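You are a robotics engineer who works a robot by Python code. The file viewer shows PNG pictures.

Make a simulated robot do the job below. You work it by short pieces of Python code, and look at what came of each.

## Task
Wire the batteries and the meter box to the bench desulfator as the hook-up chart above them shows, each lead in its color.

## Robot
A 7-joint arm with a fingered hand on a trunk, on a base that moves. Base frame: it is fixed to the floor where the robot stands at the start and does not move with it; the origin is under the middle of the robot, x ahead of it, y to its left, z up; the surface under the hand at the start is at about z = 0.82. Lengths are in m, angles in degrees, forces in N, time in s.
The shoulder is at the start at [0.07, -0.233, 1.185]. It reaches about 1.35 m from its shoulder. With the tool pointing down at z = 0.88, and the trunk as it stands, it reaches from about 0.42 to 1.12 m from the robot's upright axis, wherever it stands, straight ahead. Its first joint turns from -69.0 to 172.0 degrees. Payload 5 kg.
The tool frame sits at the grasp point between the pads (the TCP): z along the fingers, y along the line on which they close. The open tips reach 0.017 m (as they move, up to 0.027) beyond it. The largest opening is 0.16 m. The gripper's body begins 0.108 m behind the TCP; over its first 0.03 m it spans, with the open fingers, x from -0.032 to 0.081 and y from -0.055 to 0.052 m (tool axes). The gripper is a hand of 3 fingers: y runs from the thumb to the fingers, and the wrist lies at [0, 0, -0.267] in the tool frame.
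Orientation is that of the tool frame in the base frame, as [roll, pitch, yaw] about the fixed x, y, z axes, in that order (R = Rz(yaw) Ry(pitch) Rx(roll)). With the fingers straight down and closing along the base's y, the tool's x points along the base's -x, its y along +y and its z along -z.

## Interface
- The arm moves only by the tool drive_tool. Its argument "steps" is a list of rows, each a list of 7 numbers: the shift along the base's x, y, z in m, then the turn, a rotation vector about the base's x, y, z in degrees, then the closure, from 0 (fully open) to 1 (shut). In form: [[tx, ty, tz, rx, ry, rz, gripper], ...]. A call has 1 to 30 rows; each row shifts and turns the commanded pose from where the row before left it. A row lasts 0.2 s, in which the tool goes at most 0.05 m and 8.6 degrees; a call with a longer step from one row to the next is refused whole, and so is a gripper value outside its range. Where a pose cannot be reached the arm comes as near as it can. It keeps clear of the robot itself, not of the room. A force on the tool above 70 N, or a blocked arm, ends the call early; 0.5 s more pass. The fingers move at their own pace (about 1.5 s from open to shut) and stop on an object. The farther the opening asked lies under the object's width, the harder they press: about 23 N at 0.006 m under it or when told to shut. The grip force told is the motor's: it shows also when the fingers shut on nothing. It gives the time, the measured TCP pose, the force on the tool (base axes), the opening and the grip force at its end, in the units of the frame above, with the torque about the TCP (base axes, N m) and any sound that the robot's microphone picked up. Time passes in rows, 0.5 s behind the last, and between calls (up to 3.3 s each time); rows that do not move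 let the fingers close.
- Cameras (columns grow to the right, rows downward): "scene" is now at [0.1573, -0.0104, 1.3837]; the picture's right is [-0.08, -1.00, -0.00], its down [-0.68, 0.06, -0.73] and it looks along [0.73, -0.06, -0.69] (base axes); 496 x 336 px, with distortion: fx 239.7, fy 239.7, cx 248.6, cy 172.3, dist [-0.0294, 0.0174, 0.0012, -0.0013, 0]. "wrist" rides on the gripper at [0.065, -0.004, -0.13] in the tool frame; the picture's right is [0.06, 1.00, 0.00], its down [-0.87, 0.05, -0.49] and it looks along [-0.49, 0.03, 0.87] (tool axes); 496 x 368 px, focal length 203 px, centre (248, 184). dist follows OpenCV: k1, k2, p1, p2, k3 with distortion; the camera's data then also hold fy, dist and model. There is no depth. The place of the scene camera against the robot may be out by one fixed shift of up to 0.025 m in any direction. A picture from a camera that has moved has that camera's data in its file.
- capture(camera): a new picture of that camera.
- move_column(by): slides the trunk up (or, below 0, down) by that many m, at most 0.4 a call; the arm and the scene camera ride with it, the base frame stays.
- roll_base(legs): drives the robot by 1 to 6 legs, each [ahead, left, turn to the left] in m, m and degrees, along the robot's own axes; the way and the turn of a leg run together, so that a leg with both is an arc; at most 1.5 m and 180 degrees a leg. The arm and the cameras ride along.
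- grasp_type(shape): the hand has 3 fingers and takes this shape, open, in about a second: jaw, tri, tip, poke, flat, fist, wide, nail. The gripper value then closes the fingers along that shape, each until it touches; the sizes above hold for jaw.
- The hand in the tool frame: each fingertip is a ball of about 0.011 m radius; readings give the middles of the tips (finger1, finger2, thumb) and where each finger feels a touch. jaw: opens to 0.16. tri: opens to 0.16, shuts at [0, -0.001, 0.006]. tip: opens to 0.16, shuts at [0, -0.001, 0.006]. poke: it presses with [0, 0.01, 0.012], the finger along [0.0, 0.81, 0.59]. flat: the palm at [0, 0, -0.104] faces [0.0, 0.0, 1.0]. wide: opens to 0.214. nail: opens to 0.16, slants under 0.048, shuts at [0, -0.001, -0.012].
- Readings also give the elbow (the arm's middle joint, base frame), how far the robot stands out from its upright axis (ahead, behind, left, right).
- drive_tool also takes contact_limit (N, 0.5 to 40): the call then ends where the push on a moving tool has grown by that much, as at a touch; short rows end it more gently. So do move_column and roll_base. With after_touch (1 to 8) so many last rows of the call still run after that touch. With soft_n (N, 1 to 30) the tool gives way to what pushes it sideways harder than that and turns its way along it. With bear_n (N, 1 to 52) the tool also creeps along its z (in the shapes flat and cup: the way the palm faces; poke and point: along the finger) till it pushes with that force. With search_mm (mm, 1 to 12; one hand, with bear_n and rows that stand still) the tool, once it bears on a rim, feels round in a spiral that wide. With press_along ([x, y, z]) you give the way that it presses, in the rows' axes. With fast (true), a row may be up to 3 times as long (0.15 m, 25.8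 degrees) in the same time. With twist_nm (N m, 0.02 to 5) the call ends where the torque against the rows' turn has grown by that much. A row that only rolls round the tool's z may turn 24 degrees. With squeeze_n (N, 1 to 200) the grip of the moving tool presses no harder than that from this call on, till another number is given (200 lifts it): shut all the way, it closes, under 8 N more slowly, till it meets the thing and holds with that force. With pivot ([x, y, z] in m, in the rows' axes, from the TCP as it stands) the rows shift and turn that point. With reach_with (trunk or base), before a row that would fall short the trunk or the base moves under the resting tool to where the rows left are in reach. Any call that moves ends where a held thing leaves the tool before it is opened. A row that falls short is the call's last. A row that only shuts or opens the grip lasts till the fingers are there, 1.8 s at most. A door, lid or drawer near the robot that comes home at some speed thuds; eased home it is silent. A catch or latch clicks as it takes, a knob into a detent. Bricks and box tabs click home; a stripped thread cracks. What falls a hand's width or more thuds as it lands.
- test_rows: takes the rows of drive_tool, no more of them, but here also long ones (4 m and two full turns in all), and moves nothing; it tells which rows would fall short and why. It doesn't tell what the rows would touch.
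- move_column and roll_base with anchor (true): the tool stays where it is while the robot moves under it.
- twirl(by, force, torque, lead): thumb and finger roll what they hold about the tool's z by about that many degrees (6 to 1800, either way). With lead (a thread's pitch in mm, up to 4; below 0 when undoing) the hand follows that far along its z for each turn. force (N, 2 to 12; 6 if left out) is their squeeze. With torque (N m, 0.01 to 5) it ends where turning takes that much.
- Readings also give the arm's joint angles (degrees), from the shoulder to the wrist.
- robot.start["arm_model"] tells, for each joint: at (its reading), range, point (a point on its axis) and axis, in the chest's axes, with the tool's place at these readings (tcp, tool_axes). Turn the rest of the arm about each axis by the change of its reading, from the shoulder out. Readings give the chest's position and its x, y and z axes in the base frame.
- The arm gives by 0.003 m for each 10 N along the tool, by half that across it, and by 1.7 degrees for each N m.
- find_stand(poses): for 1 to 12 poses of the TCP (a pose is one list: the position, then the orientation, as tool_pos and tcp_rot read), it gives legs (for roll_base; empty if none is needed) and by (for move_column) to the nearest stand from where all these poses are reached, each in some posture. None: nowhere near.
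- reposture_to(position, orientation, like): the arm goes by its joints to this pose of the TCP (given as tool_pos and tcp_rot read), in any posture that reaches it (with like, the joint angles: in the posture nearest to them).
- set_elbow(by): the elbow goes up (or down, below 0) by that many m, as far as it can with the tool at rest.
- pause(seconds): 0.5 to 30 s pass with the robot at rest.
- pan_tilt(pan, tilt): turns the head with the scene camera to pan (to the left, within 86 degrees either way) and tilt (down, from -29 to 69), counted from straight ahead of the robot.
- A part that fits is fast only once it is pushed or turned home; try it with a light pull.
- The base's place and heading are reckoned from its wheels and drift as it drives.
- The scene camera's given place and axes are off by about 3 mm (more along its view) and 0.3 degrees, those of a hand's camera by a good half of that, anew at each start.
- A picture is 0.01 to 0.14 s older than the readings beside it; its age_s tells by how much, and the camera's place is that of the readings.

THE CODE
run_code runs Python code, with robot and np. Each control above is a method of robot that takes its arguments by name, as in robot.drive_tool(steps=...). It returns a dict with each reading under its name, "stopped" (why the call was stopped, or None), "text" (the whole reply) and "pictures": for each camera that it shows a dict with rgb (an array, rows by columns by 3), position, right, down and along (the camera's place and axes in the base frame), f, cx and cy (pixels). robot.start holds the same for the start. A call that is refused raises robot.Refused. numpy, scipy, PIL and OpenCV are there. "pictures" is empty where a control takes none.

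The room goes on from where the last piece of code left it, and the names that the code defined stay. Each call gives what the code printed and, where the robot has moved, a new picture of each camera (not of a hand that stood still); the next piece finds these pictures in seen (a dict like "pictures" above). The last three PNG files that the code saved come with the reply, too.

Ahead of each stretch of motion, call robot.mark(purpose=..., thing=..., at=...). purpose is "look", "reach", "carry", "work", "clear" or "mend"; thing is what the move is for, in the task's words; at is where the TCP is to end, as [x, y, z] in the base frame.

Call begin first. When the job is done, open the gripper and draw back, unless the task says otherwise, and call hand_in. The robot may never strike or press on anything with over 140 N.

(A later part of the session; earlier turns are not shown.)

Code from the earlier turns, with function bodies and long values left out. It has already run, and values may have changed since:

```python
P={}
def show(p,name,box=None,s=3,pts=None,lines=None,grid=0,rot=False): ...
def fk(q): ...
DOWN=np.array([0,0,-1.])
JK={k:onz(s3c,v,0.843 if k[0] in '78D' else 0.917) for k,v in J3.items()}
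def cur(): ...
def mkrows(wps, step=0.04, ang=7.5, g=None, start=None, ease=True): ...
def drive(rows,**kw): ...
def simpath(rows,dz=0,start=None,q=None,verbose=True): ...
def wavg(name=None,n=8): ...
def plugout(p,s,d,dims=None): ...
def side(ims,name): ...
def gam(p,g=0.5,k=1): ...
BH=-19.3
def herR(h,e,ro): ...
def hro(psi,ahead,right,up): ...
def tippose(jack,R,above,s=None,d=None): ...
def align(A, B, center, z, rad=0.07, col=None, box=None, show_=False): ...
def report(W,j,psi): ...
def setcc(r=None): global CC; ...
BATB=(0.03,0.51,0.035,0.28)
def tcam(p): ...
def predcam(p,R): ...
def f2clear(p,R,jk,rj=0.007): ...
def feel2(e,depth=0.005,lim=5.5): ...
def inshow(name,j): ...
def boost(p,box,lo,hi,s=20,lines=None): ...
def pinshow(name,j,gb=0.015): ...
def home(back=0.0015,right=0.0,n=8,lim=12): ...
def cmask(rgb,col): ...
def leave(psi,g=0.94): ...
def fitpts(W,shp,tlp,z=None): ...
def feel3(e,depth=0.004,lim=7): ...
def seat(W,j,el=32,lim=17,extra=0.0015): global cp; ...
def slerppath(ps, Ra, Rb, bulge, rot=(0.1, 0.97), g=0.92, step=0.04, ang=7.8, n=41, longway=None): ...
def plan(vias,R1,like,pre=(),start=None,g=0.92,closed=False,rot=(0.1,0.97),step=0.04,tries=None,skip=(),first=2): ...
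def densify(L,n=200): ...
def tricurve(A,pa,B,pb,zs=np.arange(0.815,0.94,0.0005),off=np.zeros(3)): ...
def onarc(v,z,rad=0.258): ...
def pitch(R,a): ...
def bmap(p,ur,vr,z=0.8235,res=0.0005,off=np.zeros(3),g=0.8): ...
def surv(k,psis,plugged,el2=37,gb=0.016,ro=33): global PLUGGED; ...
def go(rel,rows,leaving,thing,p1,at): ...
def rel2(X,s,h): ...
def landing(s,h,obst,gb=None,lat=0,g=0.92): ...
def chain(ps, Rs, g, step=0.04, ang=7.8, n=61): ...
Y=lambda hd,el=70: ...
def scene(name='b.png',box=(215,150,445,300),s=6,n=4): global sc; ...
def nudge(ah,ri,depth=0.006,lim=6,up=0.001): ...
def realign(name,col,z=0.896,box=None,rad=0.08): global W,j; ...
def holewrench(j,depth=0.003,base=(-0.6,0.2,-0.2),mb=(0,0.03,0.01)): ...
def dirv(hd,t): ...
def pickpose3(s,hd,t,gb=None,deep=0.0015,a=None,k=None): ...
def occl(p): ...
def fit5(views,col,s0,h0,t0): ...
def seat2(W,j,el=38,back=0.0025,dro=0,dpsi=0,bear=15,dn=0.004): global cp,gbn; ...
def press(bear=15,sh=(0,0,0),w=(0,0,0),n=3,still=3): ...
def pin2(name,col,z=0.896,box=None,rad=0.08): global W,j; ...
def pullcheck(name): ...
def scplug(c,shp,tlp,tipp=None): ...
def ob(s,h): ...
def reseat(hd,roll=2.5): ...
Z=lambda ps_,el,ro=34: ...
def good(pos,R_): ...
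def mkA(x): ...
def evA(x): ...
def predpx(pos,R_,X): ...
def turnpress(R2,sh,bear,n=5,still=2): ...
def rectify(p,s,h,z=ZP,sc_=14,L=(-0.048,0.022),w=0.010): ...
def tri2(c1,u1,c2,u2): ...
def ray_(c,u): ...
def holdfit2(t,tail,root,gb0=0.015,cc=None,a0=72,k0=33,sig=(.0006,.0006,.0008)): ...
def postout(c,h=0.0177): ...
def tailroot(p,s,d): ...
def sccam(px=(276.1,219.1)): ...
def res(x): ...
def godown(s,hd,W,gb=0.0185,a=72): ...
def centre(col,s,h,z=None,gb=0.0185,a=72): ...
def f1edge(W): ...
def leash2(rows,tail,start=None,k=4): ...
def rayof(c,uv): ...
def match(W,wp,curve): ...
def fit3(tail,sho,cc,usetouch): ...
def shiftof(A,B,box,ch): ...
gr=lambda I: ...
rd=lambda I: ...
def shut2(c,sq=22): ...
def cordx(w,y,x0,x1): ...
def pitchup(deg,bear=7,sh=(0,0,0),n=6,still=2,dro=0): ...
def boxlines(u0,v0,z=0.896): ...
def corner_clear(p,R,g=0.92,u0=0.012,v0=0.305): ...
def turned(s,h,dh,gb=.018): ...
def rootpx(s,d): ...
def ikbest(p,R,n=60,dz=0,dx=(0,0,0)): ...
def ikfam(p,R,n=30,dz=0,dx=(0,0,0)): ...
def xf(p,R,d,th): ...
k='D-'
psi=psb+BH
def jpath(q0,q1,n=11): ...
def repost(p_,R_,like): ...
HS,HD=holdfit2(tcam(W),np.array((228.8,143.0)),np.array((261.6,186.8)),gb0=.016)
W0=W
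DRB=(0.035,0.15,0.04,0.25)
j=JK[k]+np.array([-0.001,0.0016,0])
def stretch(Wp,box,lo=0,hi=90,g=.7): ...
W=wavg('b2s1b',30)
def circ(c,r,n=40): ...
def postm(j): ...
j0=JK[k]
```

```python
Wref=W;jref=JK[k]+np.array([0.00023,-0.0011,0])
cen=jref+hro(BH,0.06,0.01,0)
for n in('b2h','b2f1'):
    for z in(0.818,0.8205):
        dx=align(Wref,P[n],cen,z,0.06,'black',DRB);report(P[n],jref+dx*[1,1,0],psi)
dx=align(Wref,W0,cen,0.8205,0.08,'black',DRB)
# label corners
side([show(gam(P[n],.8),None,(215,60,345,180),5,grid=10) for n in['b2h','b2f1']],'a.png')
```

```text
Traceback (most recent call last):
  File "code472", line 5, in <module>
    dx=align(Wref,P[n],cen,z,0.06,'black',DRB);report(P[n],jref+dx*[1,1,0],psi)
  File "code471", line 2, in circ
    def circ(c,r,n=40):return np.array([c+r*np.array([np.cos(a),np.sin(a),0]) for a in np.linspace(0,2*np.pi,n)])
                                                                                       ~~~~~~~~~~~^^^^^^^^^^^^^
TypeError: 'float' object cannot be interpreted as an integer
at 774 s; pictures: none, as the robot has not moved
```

```python
def circ(c,d,r,n=32):
    d=np.array(d,float)/np.linalg.norm(d);a=np.cross(d,[1,0,0] if abs(d[0])<0.8 else [0,1,0]);a/=np.linalg.norm(a);b=np.cross(d,a)
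    t=np.linspace(0,2*np.pi,n,endpoint=False);return np.array(c)+r*(np.cos(t)[:,None]*a+np.sin(t)[:,None]*b)
cl=lambda c:np.vstack([c,c[:1]])
def postm(j):return [cl(circ(j-[0,0,z],DOWN,r)) for z,r in((0,.002),(0,.006),(.02,.007),(.025,.0145))]
for n in('b2h','b2f1'):
    for z in(0.818,0.8205):
        dx=align(Wref,P[n],cen,z,0.06,'black',DRB);report(P[n],jref+dx*[1,1,0],psi)
dx=align(Wref,W0,cen,0.8205,0.08,'black',DRB)
side([show(gam(P[n],.8),None,(215,60,345,180),5,grid=10) for n in['b2h','b2f1']],'a.png')
```

```text
align mm [-0.1  2.2 -0. ] ncc 0.83 n 3719
tip->jack ahead -1.1 right -0.6 down 10.7 mm pin lean ahead -3.4 right 0.5 deg
align mm [-0.41  2.15 -0.  ] ncc 0.81 n 4087
tip->jack ahead -1.4 right -0.5 down 10.7 mm pin lean ahead -3.4 right 0.5 deg
align mm [0.93 0.49 0.01] ncc 0.93 n 6909
tip->jack ahead 5.3 right 2.2 down -4.5 mm pin lean ahead -3.4 right 0.5 deg
align mm [0.22 0.62 0.01] ncc 0.91 n 7278
tip->jack ahead 4.5 right 2.2 down -4.5 mm pin lean ahead -3.4 right 0.5 deg
align mm [-0.18  0.76  0.01] ncc 0.88 n 1056
at 774 s; pictures: a.png
```

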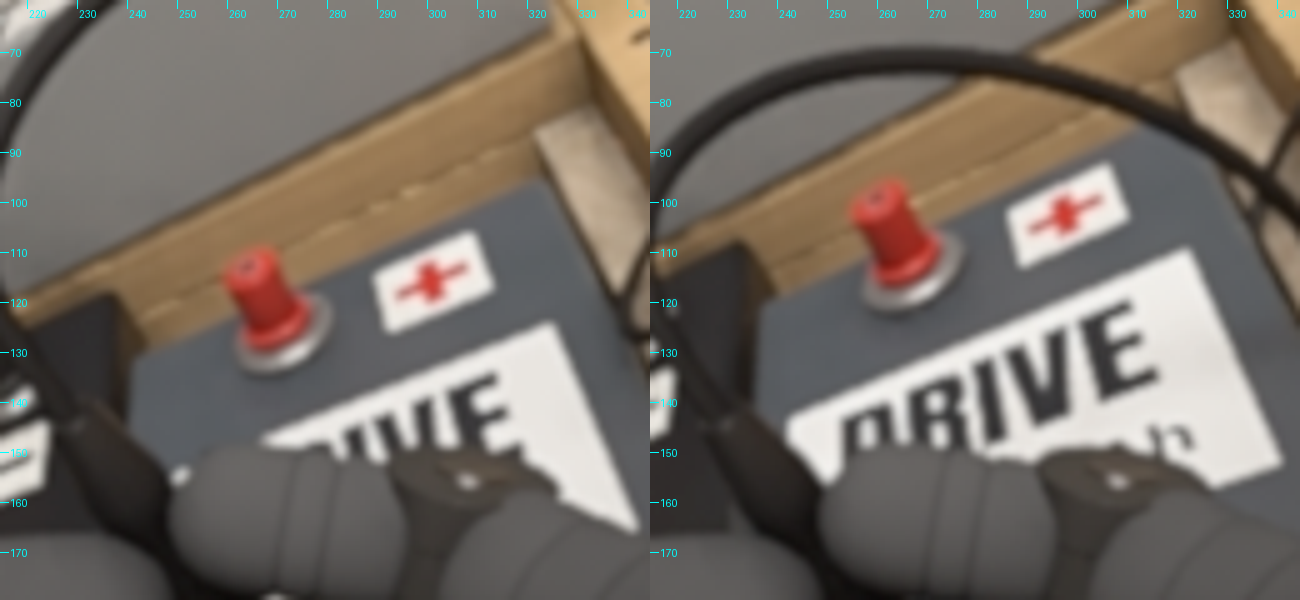

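```python
JK[k]=jref.copy();W0=Wref
p,R=cur();a_=np.degrees(np.arccos(HD[2]));kk=np.degrees(np.arctan2(HD[1],-HD[0]));Ri=herR(psi,17.5,kk)
ph=tippose(jref,Ri,0.008)
rows=mkrows([(p+[0,0,0.012],R,1.0),(p+[0,0,0.026],herR(psi,26,34),1.0),(ph,Ri,1.0)],step=0.012,ang=6);print(len(rows),ph-p,simpath(rows,verbose=False))
robot.mark(purpose="mend", thing="black plug that missed DRIVE minus", at=list(map(float,ph)))
r=drive(rows)
def hov2(name,cen_off=(0.06,0.01),z=0.8195,rad=0.06,col='black',box=None):
    global W,j
    W=wavg(name,16);dx=align(W0,W,JK[k]+hro(BH,*cen_off,0),z,rad,col,box or DRB);j=JK[k]+dx*[1,1,0];e=report(W,j,psi);print(f2clear(W['tp'],W['tR'],j))
    side([show(gam(W,.5),None,(218,130,284,206),10,grid=5,lines=postm(j)[:2]+list(plugout(tcam(W),HS,HD))),show(gam(W,.5),None,(218,130,284,206),10,grid=5)],'a.png');return e
e=hov2('b2h2')
```

```text
5 [ 0.0058 -0.0046  0.027 ] (array([  70.7804,   19.9959, -127.4731,  105.7608,  -46.0549, -101.0224,  -60.536 ]), (np.float64(7.257951044761082e-16), np.float64(13.97762563974237)))
pos [0.7751, 0.3722, 0.872] rot [-119.9, -52.3, -74.7] F [0.0, 0.4, -0.2] M [0.0, 0.02, -0.04] open 0.0003 gf 21.5 q [67.6, 21.1, -122.9, 105.1, -56.5, -102.8, -54.4] STOP: None
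    fingertips: [[0.0152, 0.0108, -0.0108], [-0.0148, 0.0019, -0.0151], [-0.0009, -0.0093, -0.0133]]
    touch: [[0.0109, 0.0049, -0.0091], -, [0.0041, -0.0024, -0.0075]]
    joints allow a turn about the tool's z of: [260.0, -130.0]
align mm [-0.25  0.16 -0.  ] ncc 0.87 n 4927
tip->jack ahead 0.7 right -3.3 down 1.7 mm pin lean ahead -3.3 right 0.1 deg
(np.float64(4.3), 'f2d')
at 776 s; pictures: scene, wrist, a.png
```

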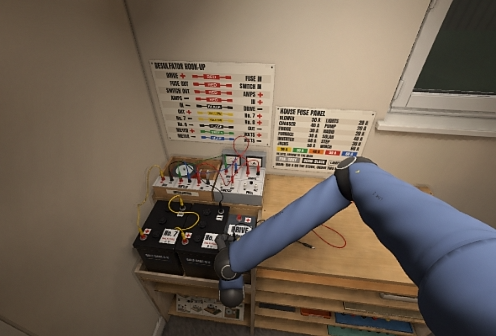

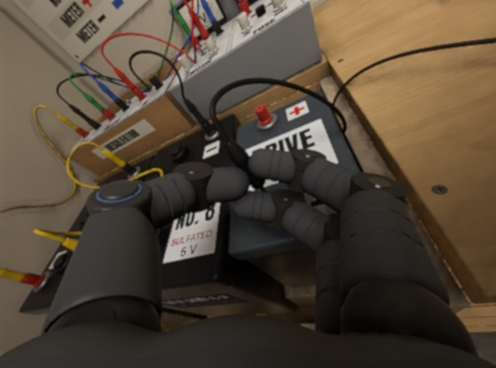

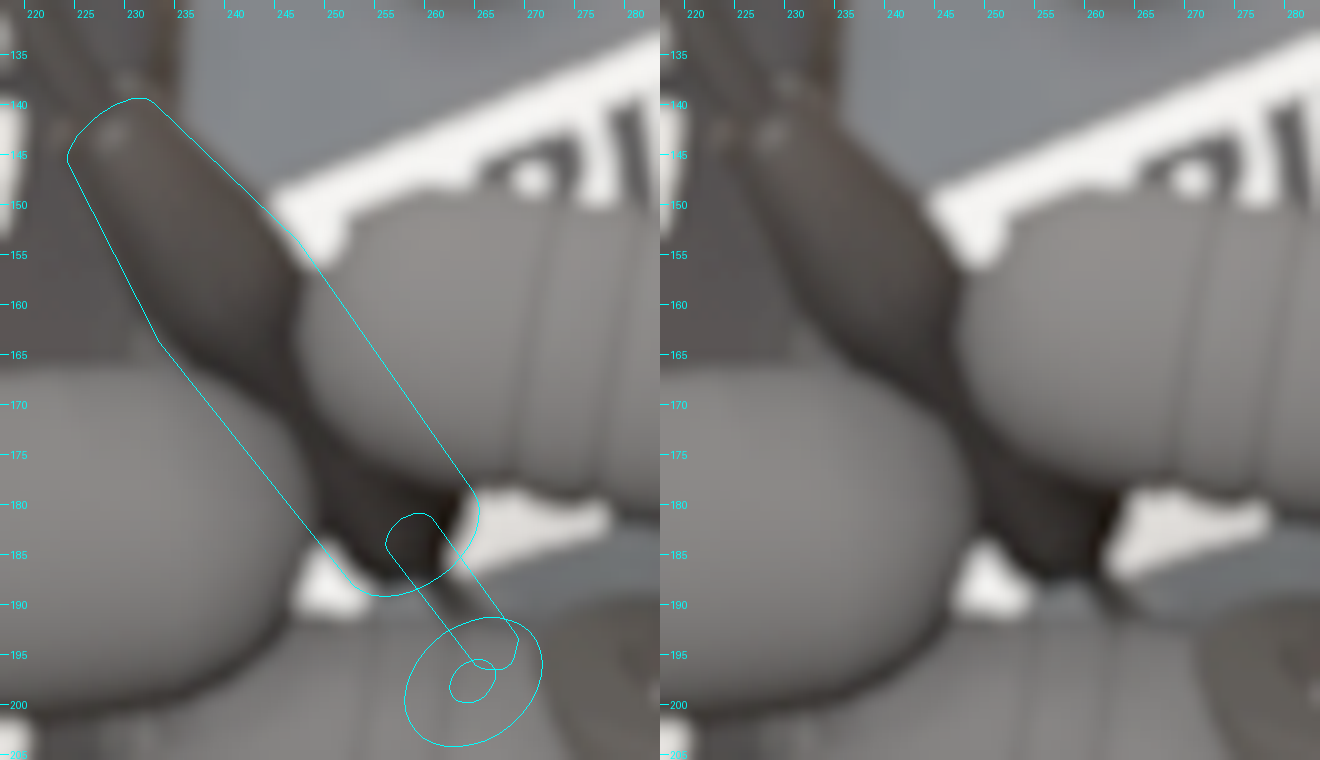

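```python
print(setcc());HS,HD=holdfit2(tcam(W),np.array((227.7,141.6)),np.array((260.6,186.3)),gb0=.015);e=report(W,j,psi)
for z in(0.818,0.8205):
  for co,rad in(((0.06,0.01),0.06),((0.04,0.0),0.04),((0.09,0.0),0.09)):
    dx=align(W0,W,JK[k]+hro(BH,*co,0),z,rad,'black',DRB)
side([show(stretch(W,None,hi=140),None,(218,130,284,206),10,grid=5,lines=postm(j)[:2]+list(plugout(tcam(W),HS,HD))),show(stretch(W,None),None,(245,170,285,205),16,grid=5)],'a.png')
```

```text
[ 0.0077  0.001  -0.0074]
hold [ 0.0084  0.0018 -0.0069 76.083  33.5904  0.0142] res [ 1.1  1.3  0.6 -0.2 -0.2  0.2 -0.4  0.3] tip [-0.0161  0.0181  0.0004]
tip->jack ahead 1.2 right -3.0 down 2.9 mm pin lean ahead -3.8 right -0.2 deg
align mm [0.04 0.17 0.  ] ncc 0.88 n 4701
align mm [0.04 0.15 0.  ] ncc 1.00 n 20
align mm [ 0.09  0.18 -0.  ] ncc 0.71 n 10947
align mm [-0.47  0.12 -0.  ] ncc 0.86 n 5079
align mm [-0. -0. -0.] ncc 1.00 n 57
align mm [-0.45  0.16 -0.  ] ncc 0.70 n 11340
at 776 s; pictures: a.png
```

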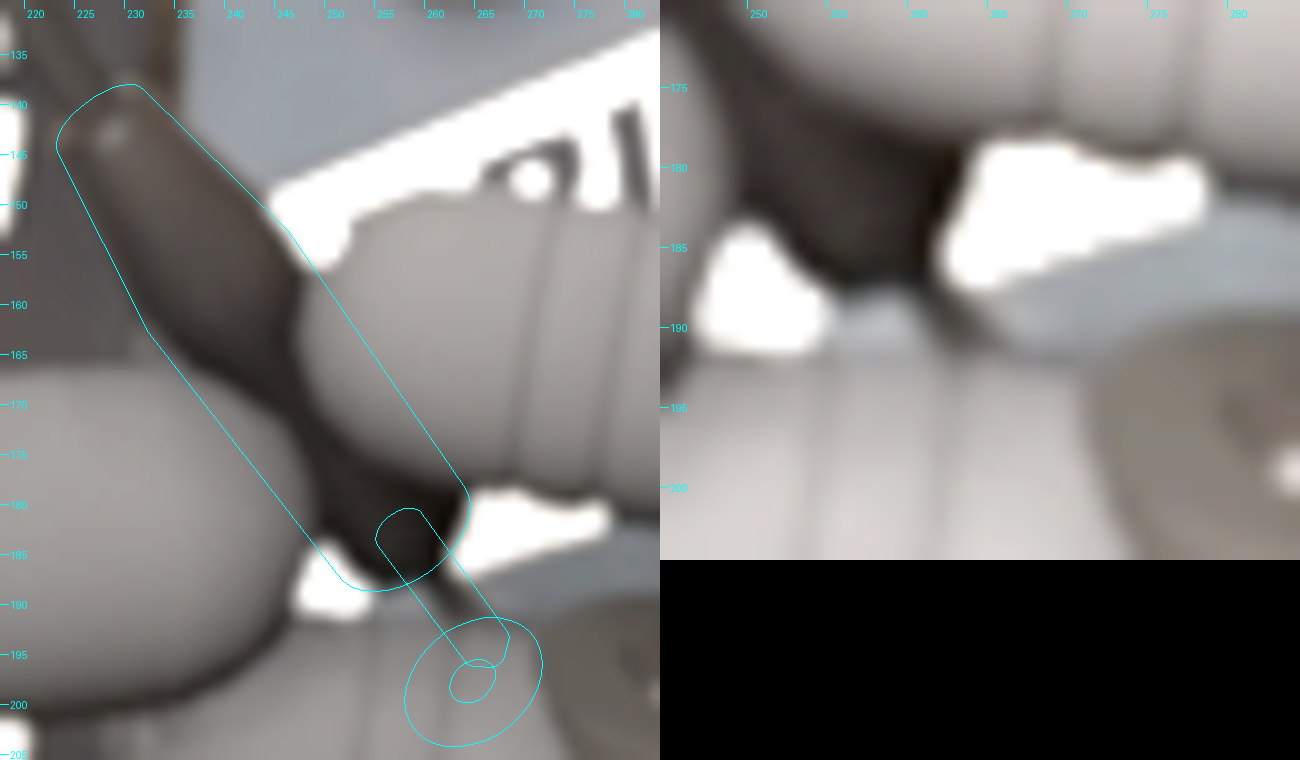

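```python
d=hro(psi,0.0007,-0.0032,0.0005)
r=drive([[*map(float,d/2),0,0,0,1.0]]*2)
e=hov2('b2h3')
```

```text
pos [0.7765, 0.3727, 0.8726] rot [-119.9, -52.3, -74.6] F [0.0, 0.5, 0.1] M [-0.02, 0.03, -0.01] open 0.0003 gf 22.1 q [67.5, 21.0, -122.6, 105.0, -56.5, -102.7, -54.7] STOP: None
    fingertips: [[0.0152, 0.0108, -0.0108], [-0.0148, 0.0019, -0.0151], [-0.0009, -0.0093, -0.0133]]
    touch: [[0.011, 0.0051, -0.0088], -, [0.0042, -0.0018, -0.0071]]
    joints allow a turn about the tool's z of: [260.0, -130.0]
align mm [-0.39 -0.42 -0.  ] ncc 0.87 n 4985
tip->jack ahead -0.3 right -0.4 down 3.2 mm pin lean ahead -3.8 right -0.2 deg
(np.float64(3.6), 'f2d')
at 777 s; pictures: scene, wrist, a.png
```

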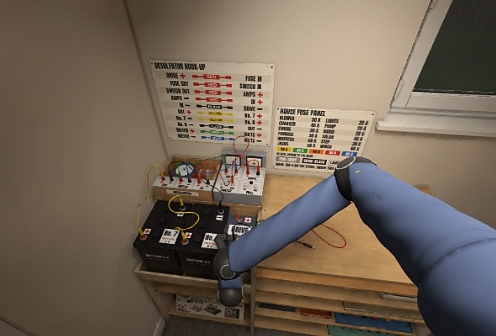

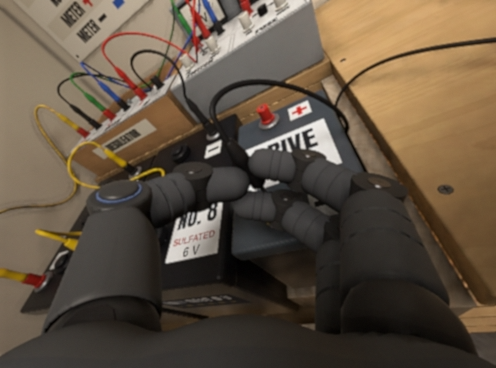

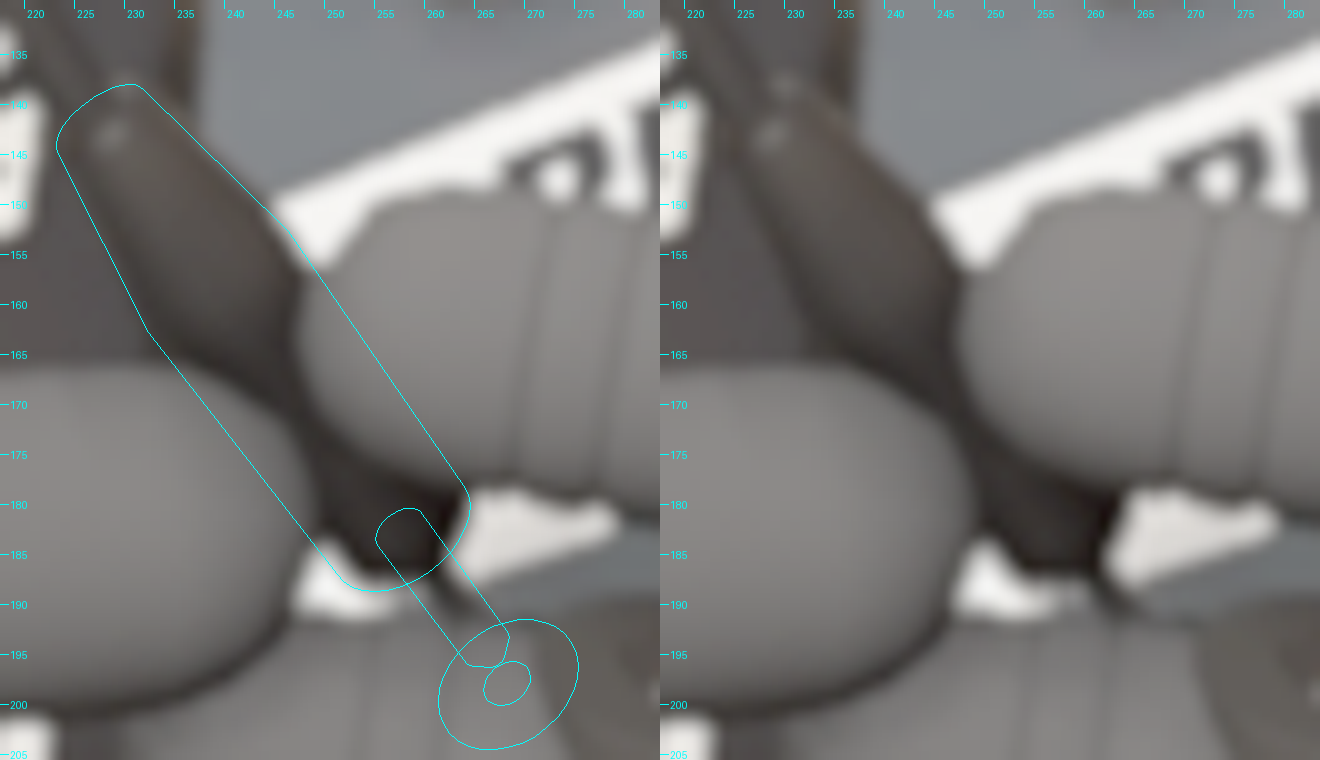

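```python
robot.mark(purpose="work", thing="black plug into DRIVE minus", at=list(map(float,cur()[0]+[0,0,-0.02])))
d=hro(psi,-0.0003,-0.0007,0)
r=drive([[d[0],d[1],-0.001,0,0,0,1.0]]+[[0,0,-0.001,0,0,0,1.0]]*6,contact_limit=4)
e=hov2('b2f2');holewrench(j)
side([show(stretch(W,None),None,(245,170,285,205),16,grid=5,lines=postm(j)),show(stretch(W,None),None,(245,170,285,205),16,grid=5)],'b.png')
```

```text
pos [0.7779, 0.3775, 0.8673] rot [-120.1, -52.2, -74.5] F [-0.3, 0.0, 2.2] M [-0.01, -0.01, 0.01] open 0.0003 gf 22.2 q [67.5, 20.3, -123.1, 104.1, -56.5, -102.3, -54.1] STOP: stopped in row 7: the force on the tool changed by as much as was asked; the commanded pose now lies on the row's line, as far along as the tool got
    fingertips: [[0.0152, 0.0108, -0.0108], [-0.0148, 0.0019, -0.0151], [-0.0009, -0.0093, -0.0133]]
    touch: [[0.0112, 0.0052, -0.0089], -, [0.0036, -0.0012, -0.0072]]
    joints allow a turn about the tool's z of: [260.0, -130.0]
    stopped in row 7: the force on the tool changed by as much as was asked; the commanded pose now lies on the row's line, as far along as the tool got
align mm [-0.72  1.23 -0.  ] ncc 0.91 n 6456
tip->jack ahead -1.1 right 2.1 down -2.3 mm pin lean ahead -3.9 right -0.2 deg
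(np.float64(-0.4), 'f2d')
F [ 0.3 -0.2  2.4] M at hole [ 0.013 -0.053 -0.004]
at 779 s; pictures: scene, wrist, a.png, b.png
```

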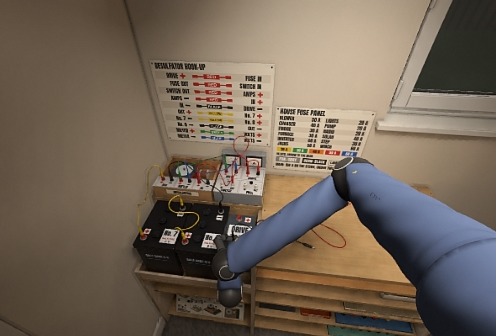

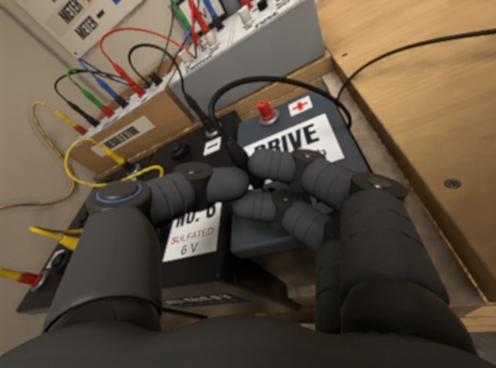

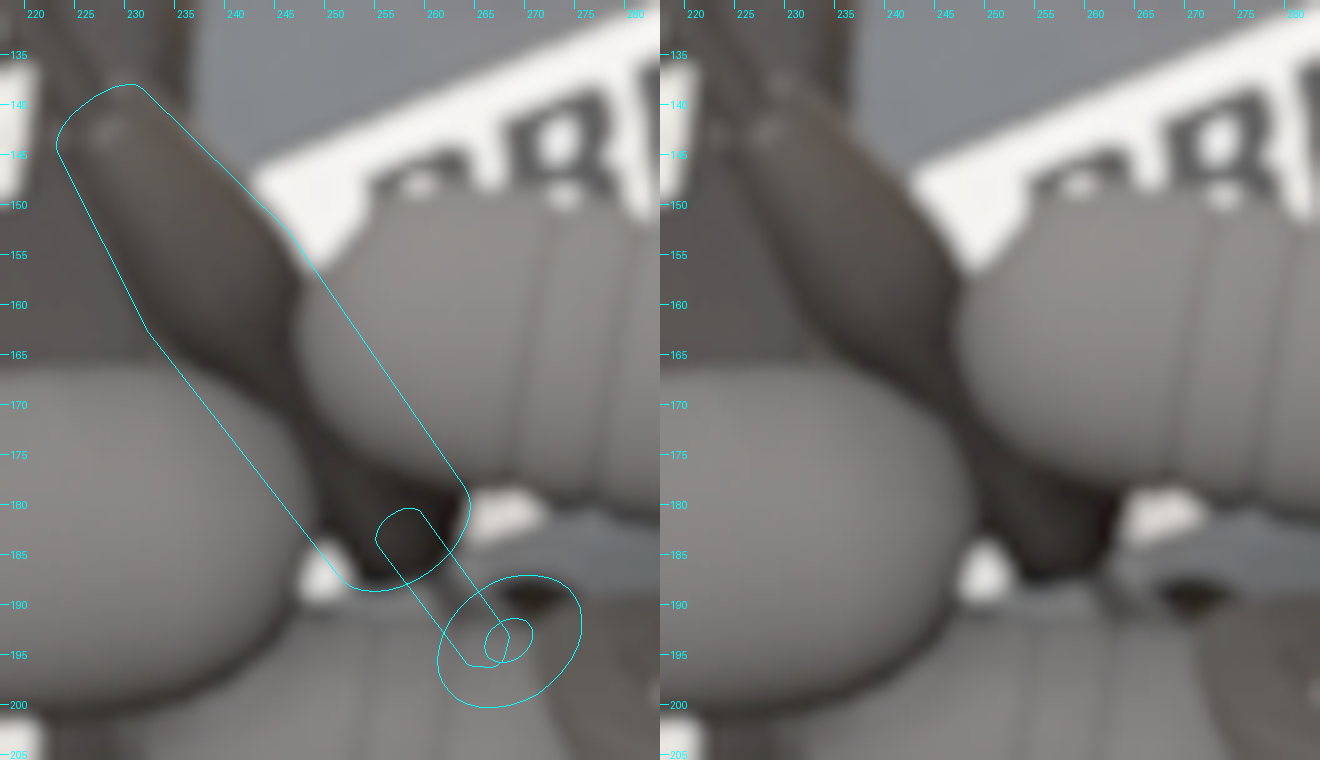

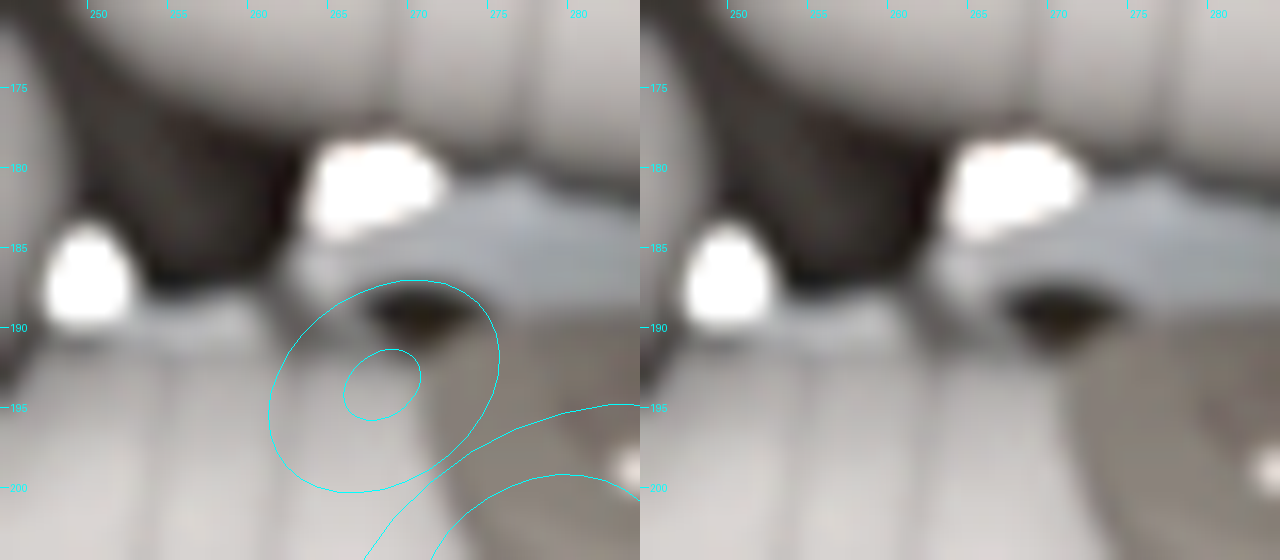

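```python
d=hro(psi,0.0,0.0018,0)
r=drive([[0,0,0.002,0,0,0,1.0],[d[0],d[1],0.0005,0,0,0,1.0],[0,0,0,0,0,0,1.0]])
e=hov2('b2h4')
```

```text
pos [0.7772, 0.3745, 0.8687] rot [-120.0, -52.3, -74.5] F [-0.2, -0.5, -0.2] M [0.0, 0.05, 0.01] open 0.0003 gf 22.9 q [67.5, 20.8, -122.8, 104.7, -56.5, -102.6, -54.4] STOP: None
    fingertips: [[0.0152, 0.0108, -0.0108], [-0.0148, 0.0019, -0.0151], [-0.0009, -0.0093, -0.0133]]
    touch: [[0.0114, 0.0051, -0.0094], -, [0.004, -0.0019, -0.0074]]
    joints allow a turn about the tool's z of: [260.0, -130.0]
align mm [-0.75  0.13 -0.  ] ncc 0.89 n 5603
tip->jack ahead -0.3 right -0.1 down 0.4 mm pin lean ahead -3.8 right -0.1 deg
(np.float64(1.6), 'f2d')
at 780 s; pictures: scene, wrist, a.png
```

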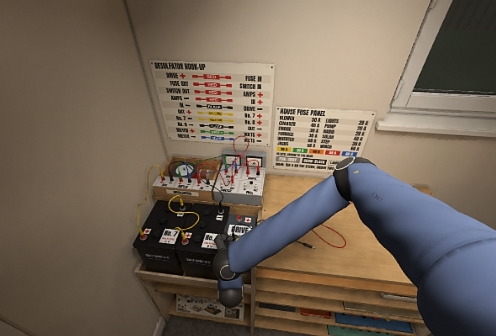

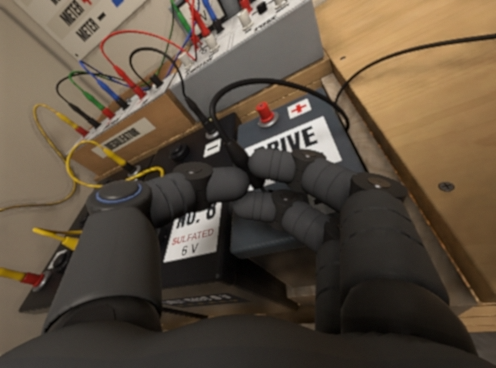

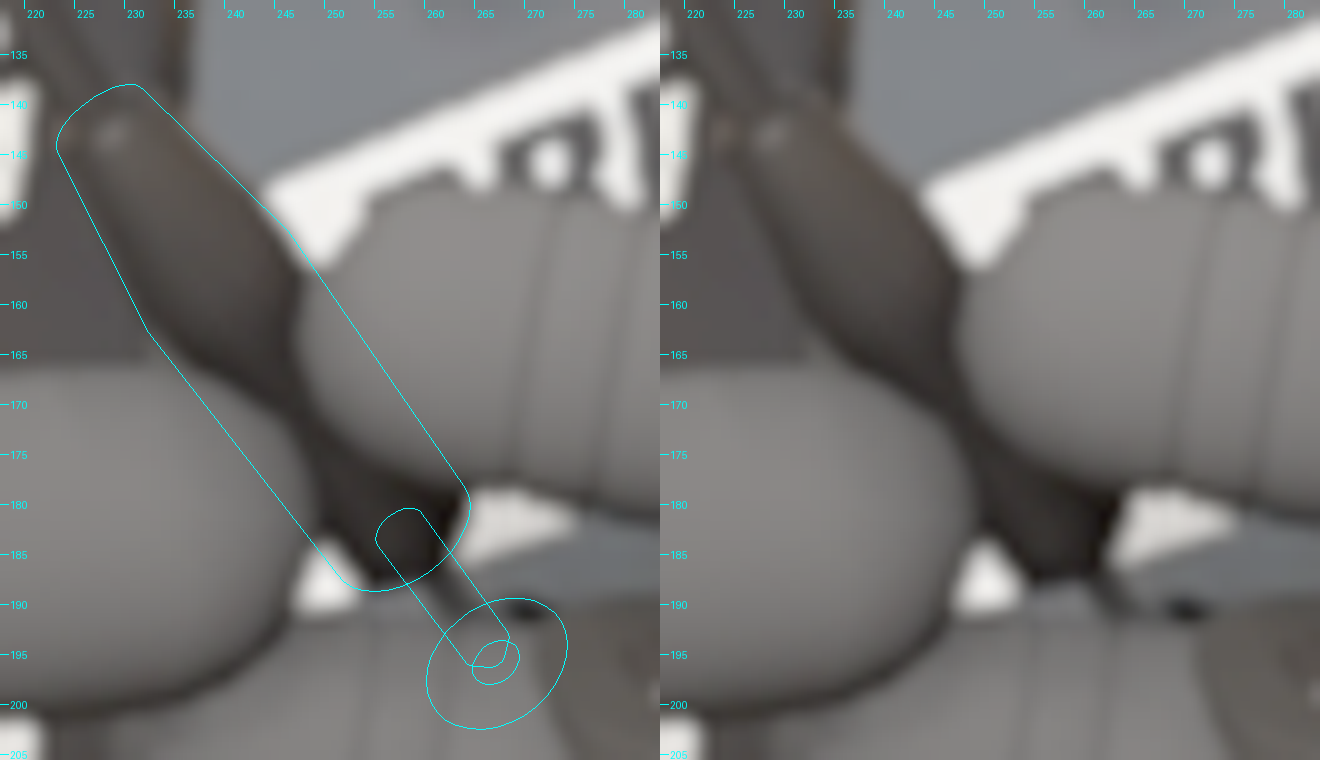

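```python
d=hro(psi,-0.0004,0.0014,0)
r=drive([[d[0]/2,d[1]/2,-0.0008,0,0,0,1.0]]*2+[[0,0,-0.001,0,0,0,1.0]]*5,contact_limit=4)
e=hov2('b2f3');holewrench(j)
side([show(stretch(W,None),None,(245,170,285,205),16,grid=5,lines=postm(j)),show(stretch(W,None),None,(245,170,285,205),16,grid=5)],'b.png')
```

```text
pos [0.7779, 0.3742, 0.8668] rot [-120.0, -52.3, -74.5] F [0.6, -0.7, 3.1] M [0.0, 0.02, 0.0] open 0.0003 gf 22.0 q [67.7, 20.5, -123.4, 104.3, -56.6, -102.3, -53.8] STOP: stopped in row 6: the force on the tool changed by as much as was asked; the commanded pose now lies on the row's line, as far along as the tool got
    fingertips: [[0.0152, 0.0108, -0.0108], [-0.0148, 0.0019, -0.0151], [-0.0009, -0.0093, -0.0133]]
    touch: [[0.0112, 0.0052, -0.0082], -, [0.004, -0.0016, -0.007]]
    joints allow a turn about the tool's z of: [260.0, -130.0]
    stopped in row 6: the force on the tool changed by as much as was asked; the commanded pose now lies on the row's line, as far along as the tool got
align mm [0.5  1.01 0.  ] ncc 0.90 n 5803
tip->jack ahead -0.6 right -1.2 down -2.0 mm pin lean ahead -3.8 right -0.2 deg
(np.float64(-0.4), 'f2d')
F [ 1.2 -0.9  3.3] M at hole [ 0.036 -0.006 -0.022]
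at 782 s; pictures: scene, wrist, a.png, b.png
```

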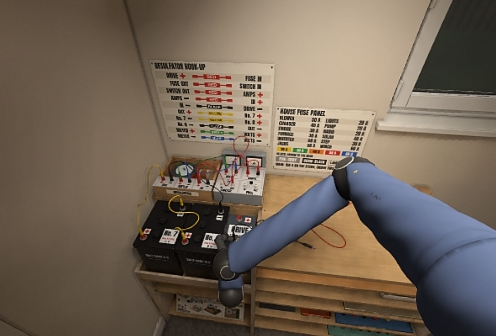

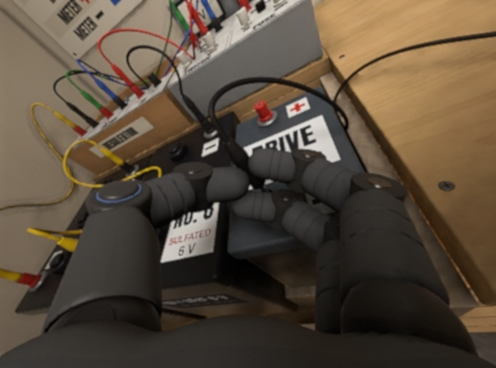

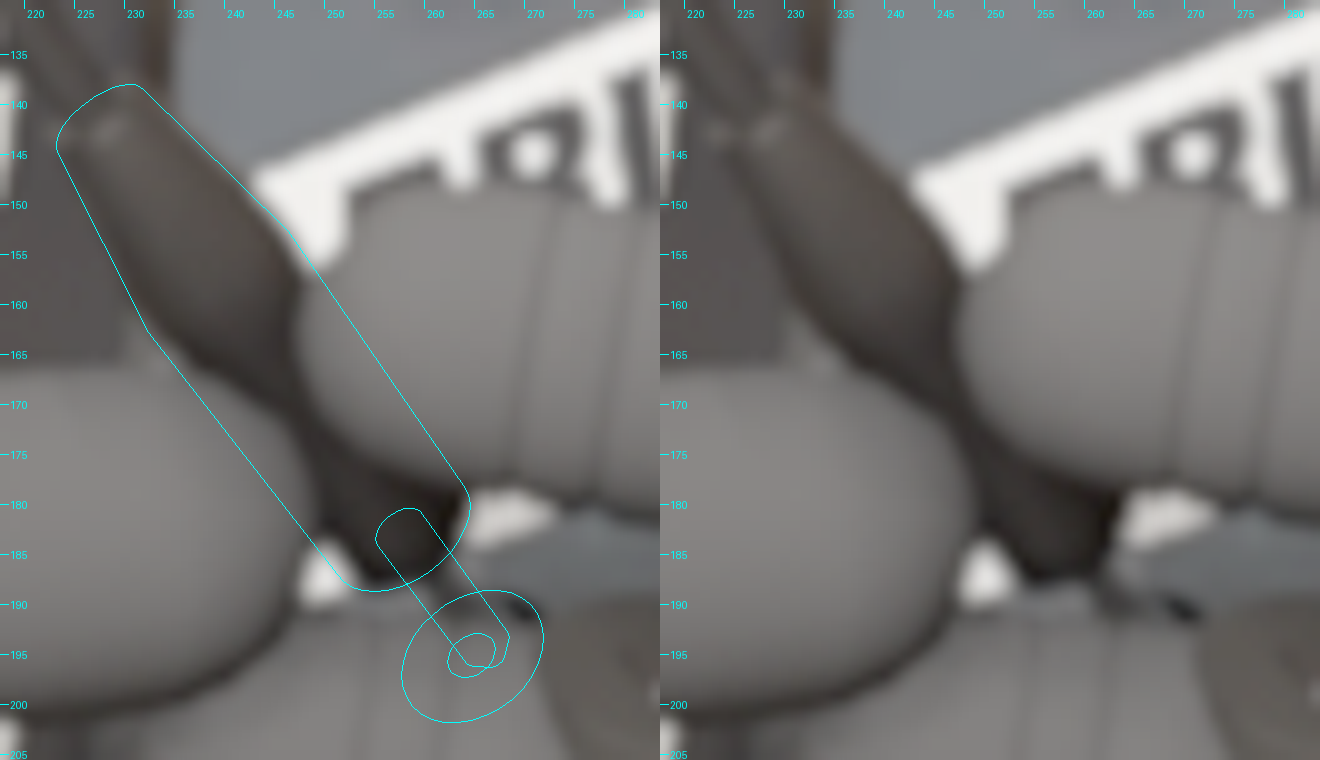

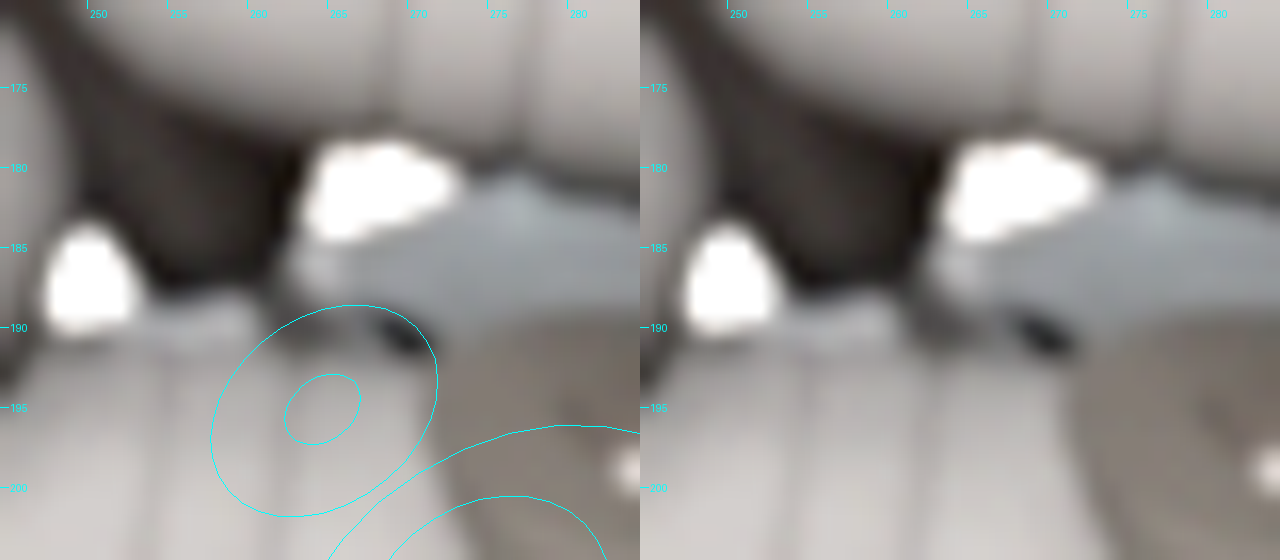

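```python
d=hro(psi,0.0026,-0.0014,0)
r=drive([[0,0,0.002,0,0,0,1.0],[d[0],d[1],0.0005,0,0,0,1.0]])
r=drive([[0,0,-0.001,0,0,0,1.0]]*8,contact_limit=4)
e=hov2('b2f4');holewrench(j)
side([show(stretch(W,None),None,(245,170,285,205),16,grid=5,lines=postm(j)),show(stretch(W,None),None,(245,170,285,205),16,grid=5)],'b.png')
```

```text
pos [0.7806, 0.3739, 0.8688] rot [-120.0, -52.3, -74.5] F [0.2, -0.4, -0.5] M [0.01, -0.02, 0.0] open 0.0003 gf 22.1 q [67.9, 20.5, -123.3, 104.3, -56.7, -102.2, -53.7] STOP: None
    fingertips: [[0.0152, 0.0108, -0.0108], [-0.0148, 0.0019, -0.0151], [-0.0009, -0.0093, -0.0133]]
    touch: [[0.0108, 0.0053, -0.008], -, [0.004, -0.0025, -0.0074]]
    joints allow a turn about the tool's z of: [260.0, -130.0]
pos [0.7802, 0.3726, 0.8673] rot [-120.1, -52.3, -74.6] F [-1.3, 0.2, 2.9] M [-0.01, 0.06, 0.02] open 0.0003 gf 22.2 q [67.9, 20.4, -123.6, 104.2, -56.7, -102.0, -53.5] STOP: stopped in row 5: the force on the tool changed by as much as was asked; the commanded pose now lies on the row's line, as far along as the tool got
    fingertips: [[0.0152, 0.0108, -0.0108], [-0.0148, 0.0019, -0.0151], [-0.0009, -0.0093, -0.0133]]
    touch: [[0.0116, 0.0047, -0.0072], -, [0.0035, -0.0016, -0.007]]
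    joints allow a turn about the tool's z of: [260.0, -130.0]
    stopped in row 5: the force on the tool changed by as much as was asked; the commanded pose now lies on the row's line, as far along as the tool got
align mm [-0.3 -0.  -0. ] ncc 0.89 n 5364
tip->jack ahead -3.0 right -1.6 down -2.0 mm pin lean ahead -3.9 right -0.1 deg
(np.float64(-2.0), 'f2d')
F [-0.7  0.   3.1] M at hole [ 0.002 -0.019  0.013]
at 784 s; pictures: scene, wrist, a.png, b.png
```

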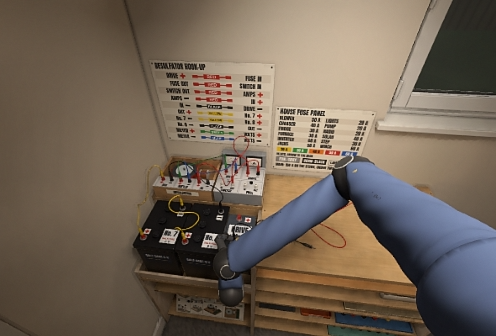

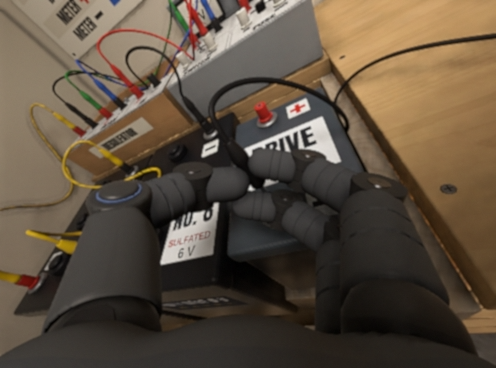

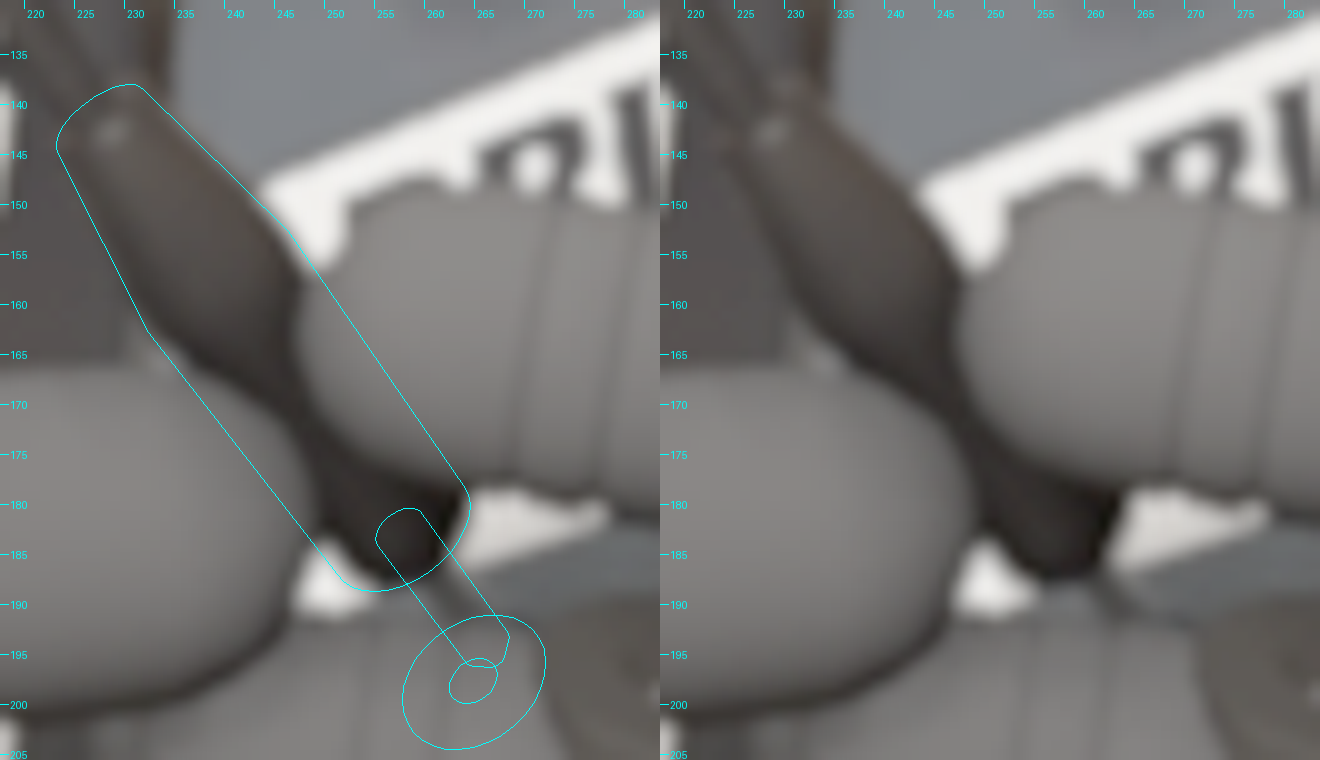

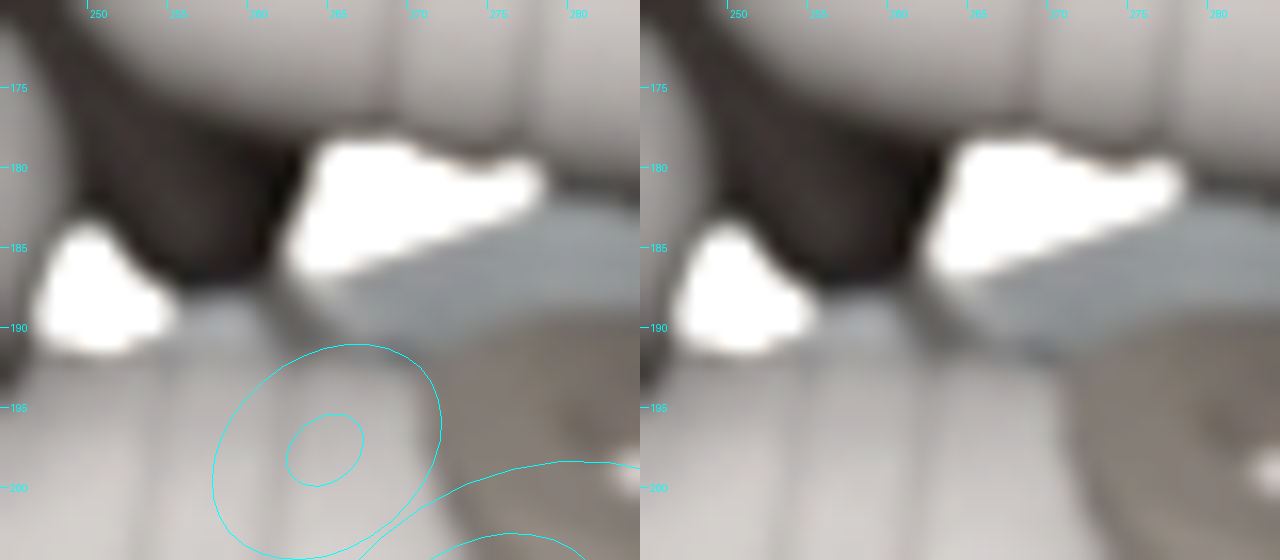

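```python
d=hro(psi,0.0,-0.003,0);z0=cur()[0][2]
r=drive([[d[0]/5,d[1]/5,0,0,0,0,1.0]]*5+[[0,0,0,0,0,0,1.0]],bear_n=3,press_along=[0,0,-1]);print('sank',(z0-cur()[0][2])*1e3)
e=hov2('b2f5');holewrench(j)
side([show(stretch(W,None),None,(245,170,285,205),16,grid=5,lines=postm(j)),show(stretch(W,None),None,(245,170,285,205),16,grid=5)],'b.png')
```

```text
pos [0.7806, 0.3753, 0.8671] rot [-120.1, -52.3, -74.6] F [-1.3, -0.5, 1.7] M [0.0, 0.04, -0.02] open 0.0003 gf 21.5 q [67.7, 20.2, -123.3, 104.0, -56.7, -102.1, -53.7] STOP: None
    fingertips: [[0.0152, 0.0108, -0.0108], [-0.0148, 0.0019, -0.0151], [-0.0009, -0.0093, -0.0133]]
    touch: [[0.0111, 0.0052, -0.0077], -, [0.0037, -0.0019, -0.007]]
    joints allow a turn about the tool's z of: [260.0, -130.0]
sank 0.19999999999997797
align mm [ 0.75 -0.02  0.  ] ncc 0.90 n 5838
tip->jack ahead -2.3 right 1.5 down -2.1 mm pin lean ahead -3.9 right -0.1 deg
(np.float64(-1.3), 'f2d')
F [-0.7 -0.7  1.9] M at hole [ 0.029 -0.025 -0.032]
at 785 s; pictures: scene, wrist, a.png, b.png
```

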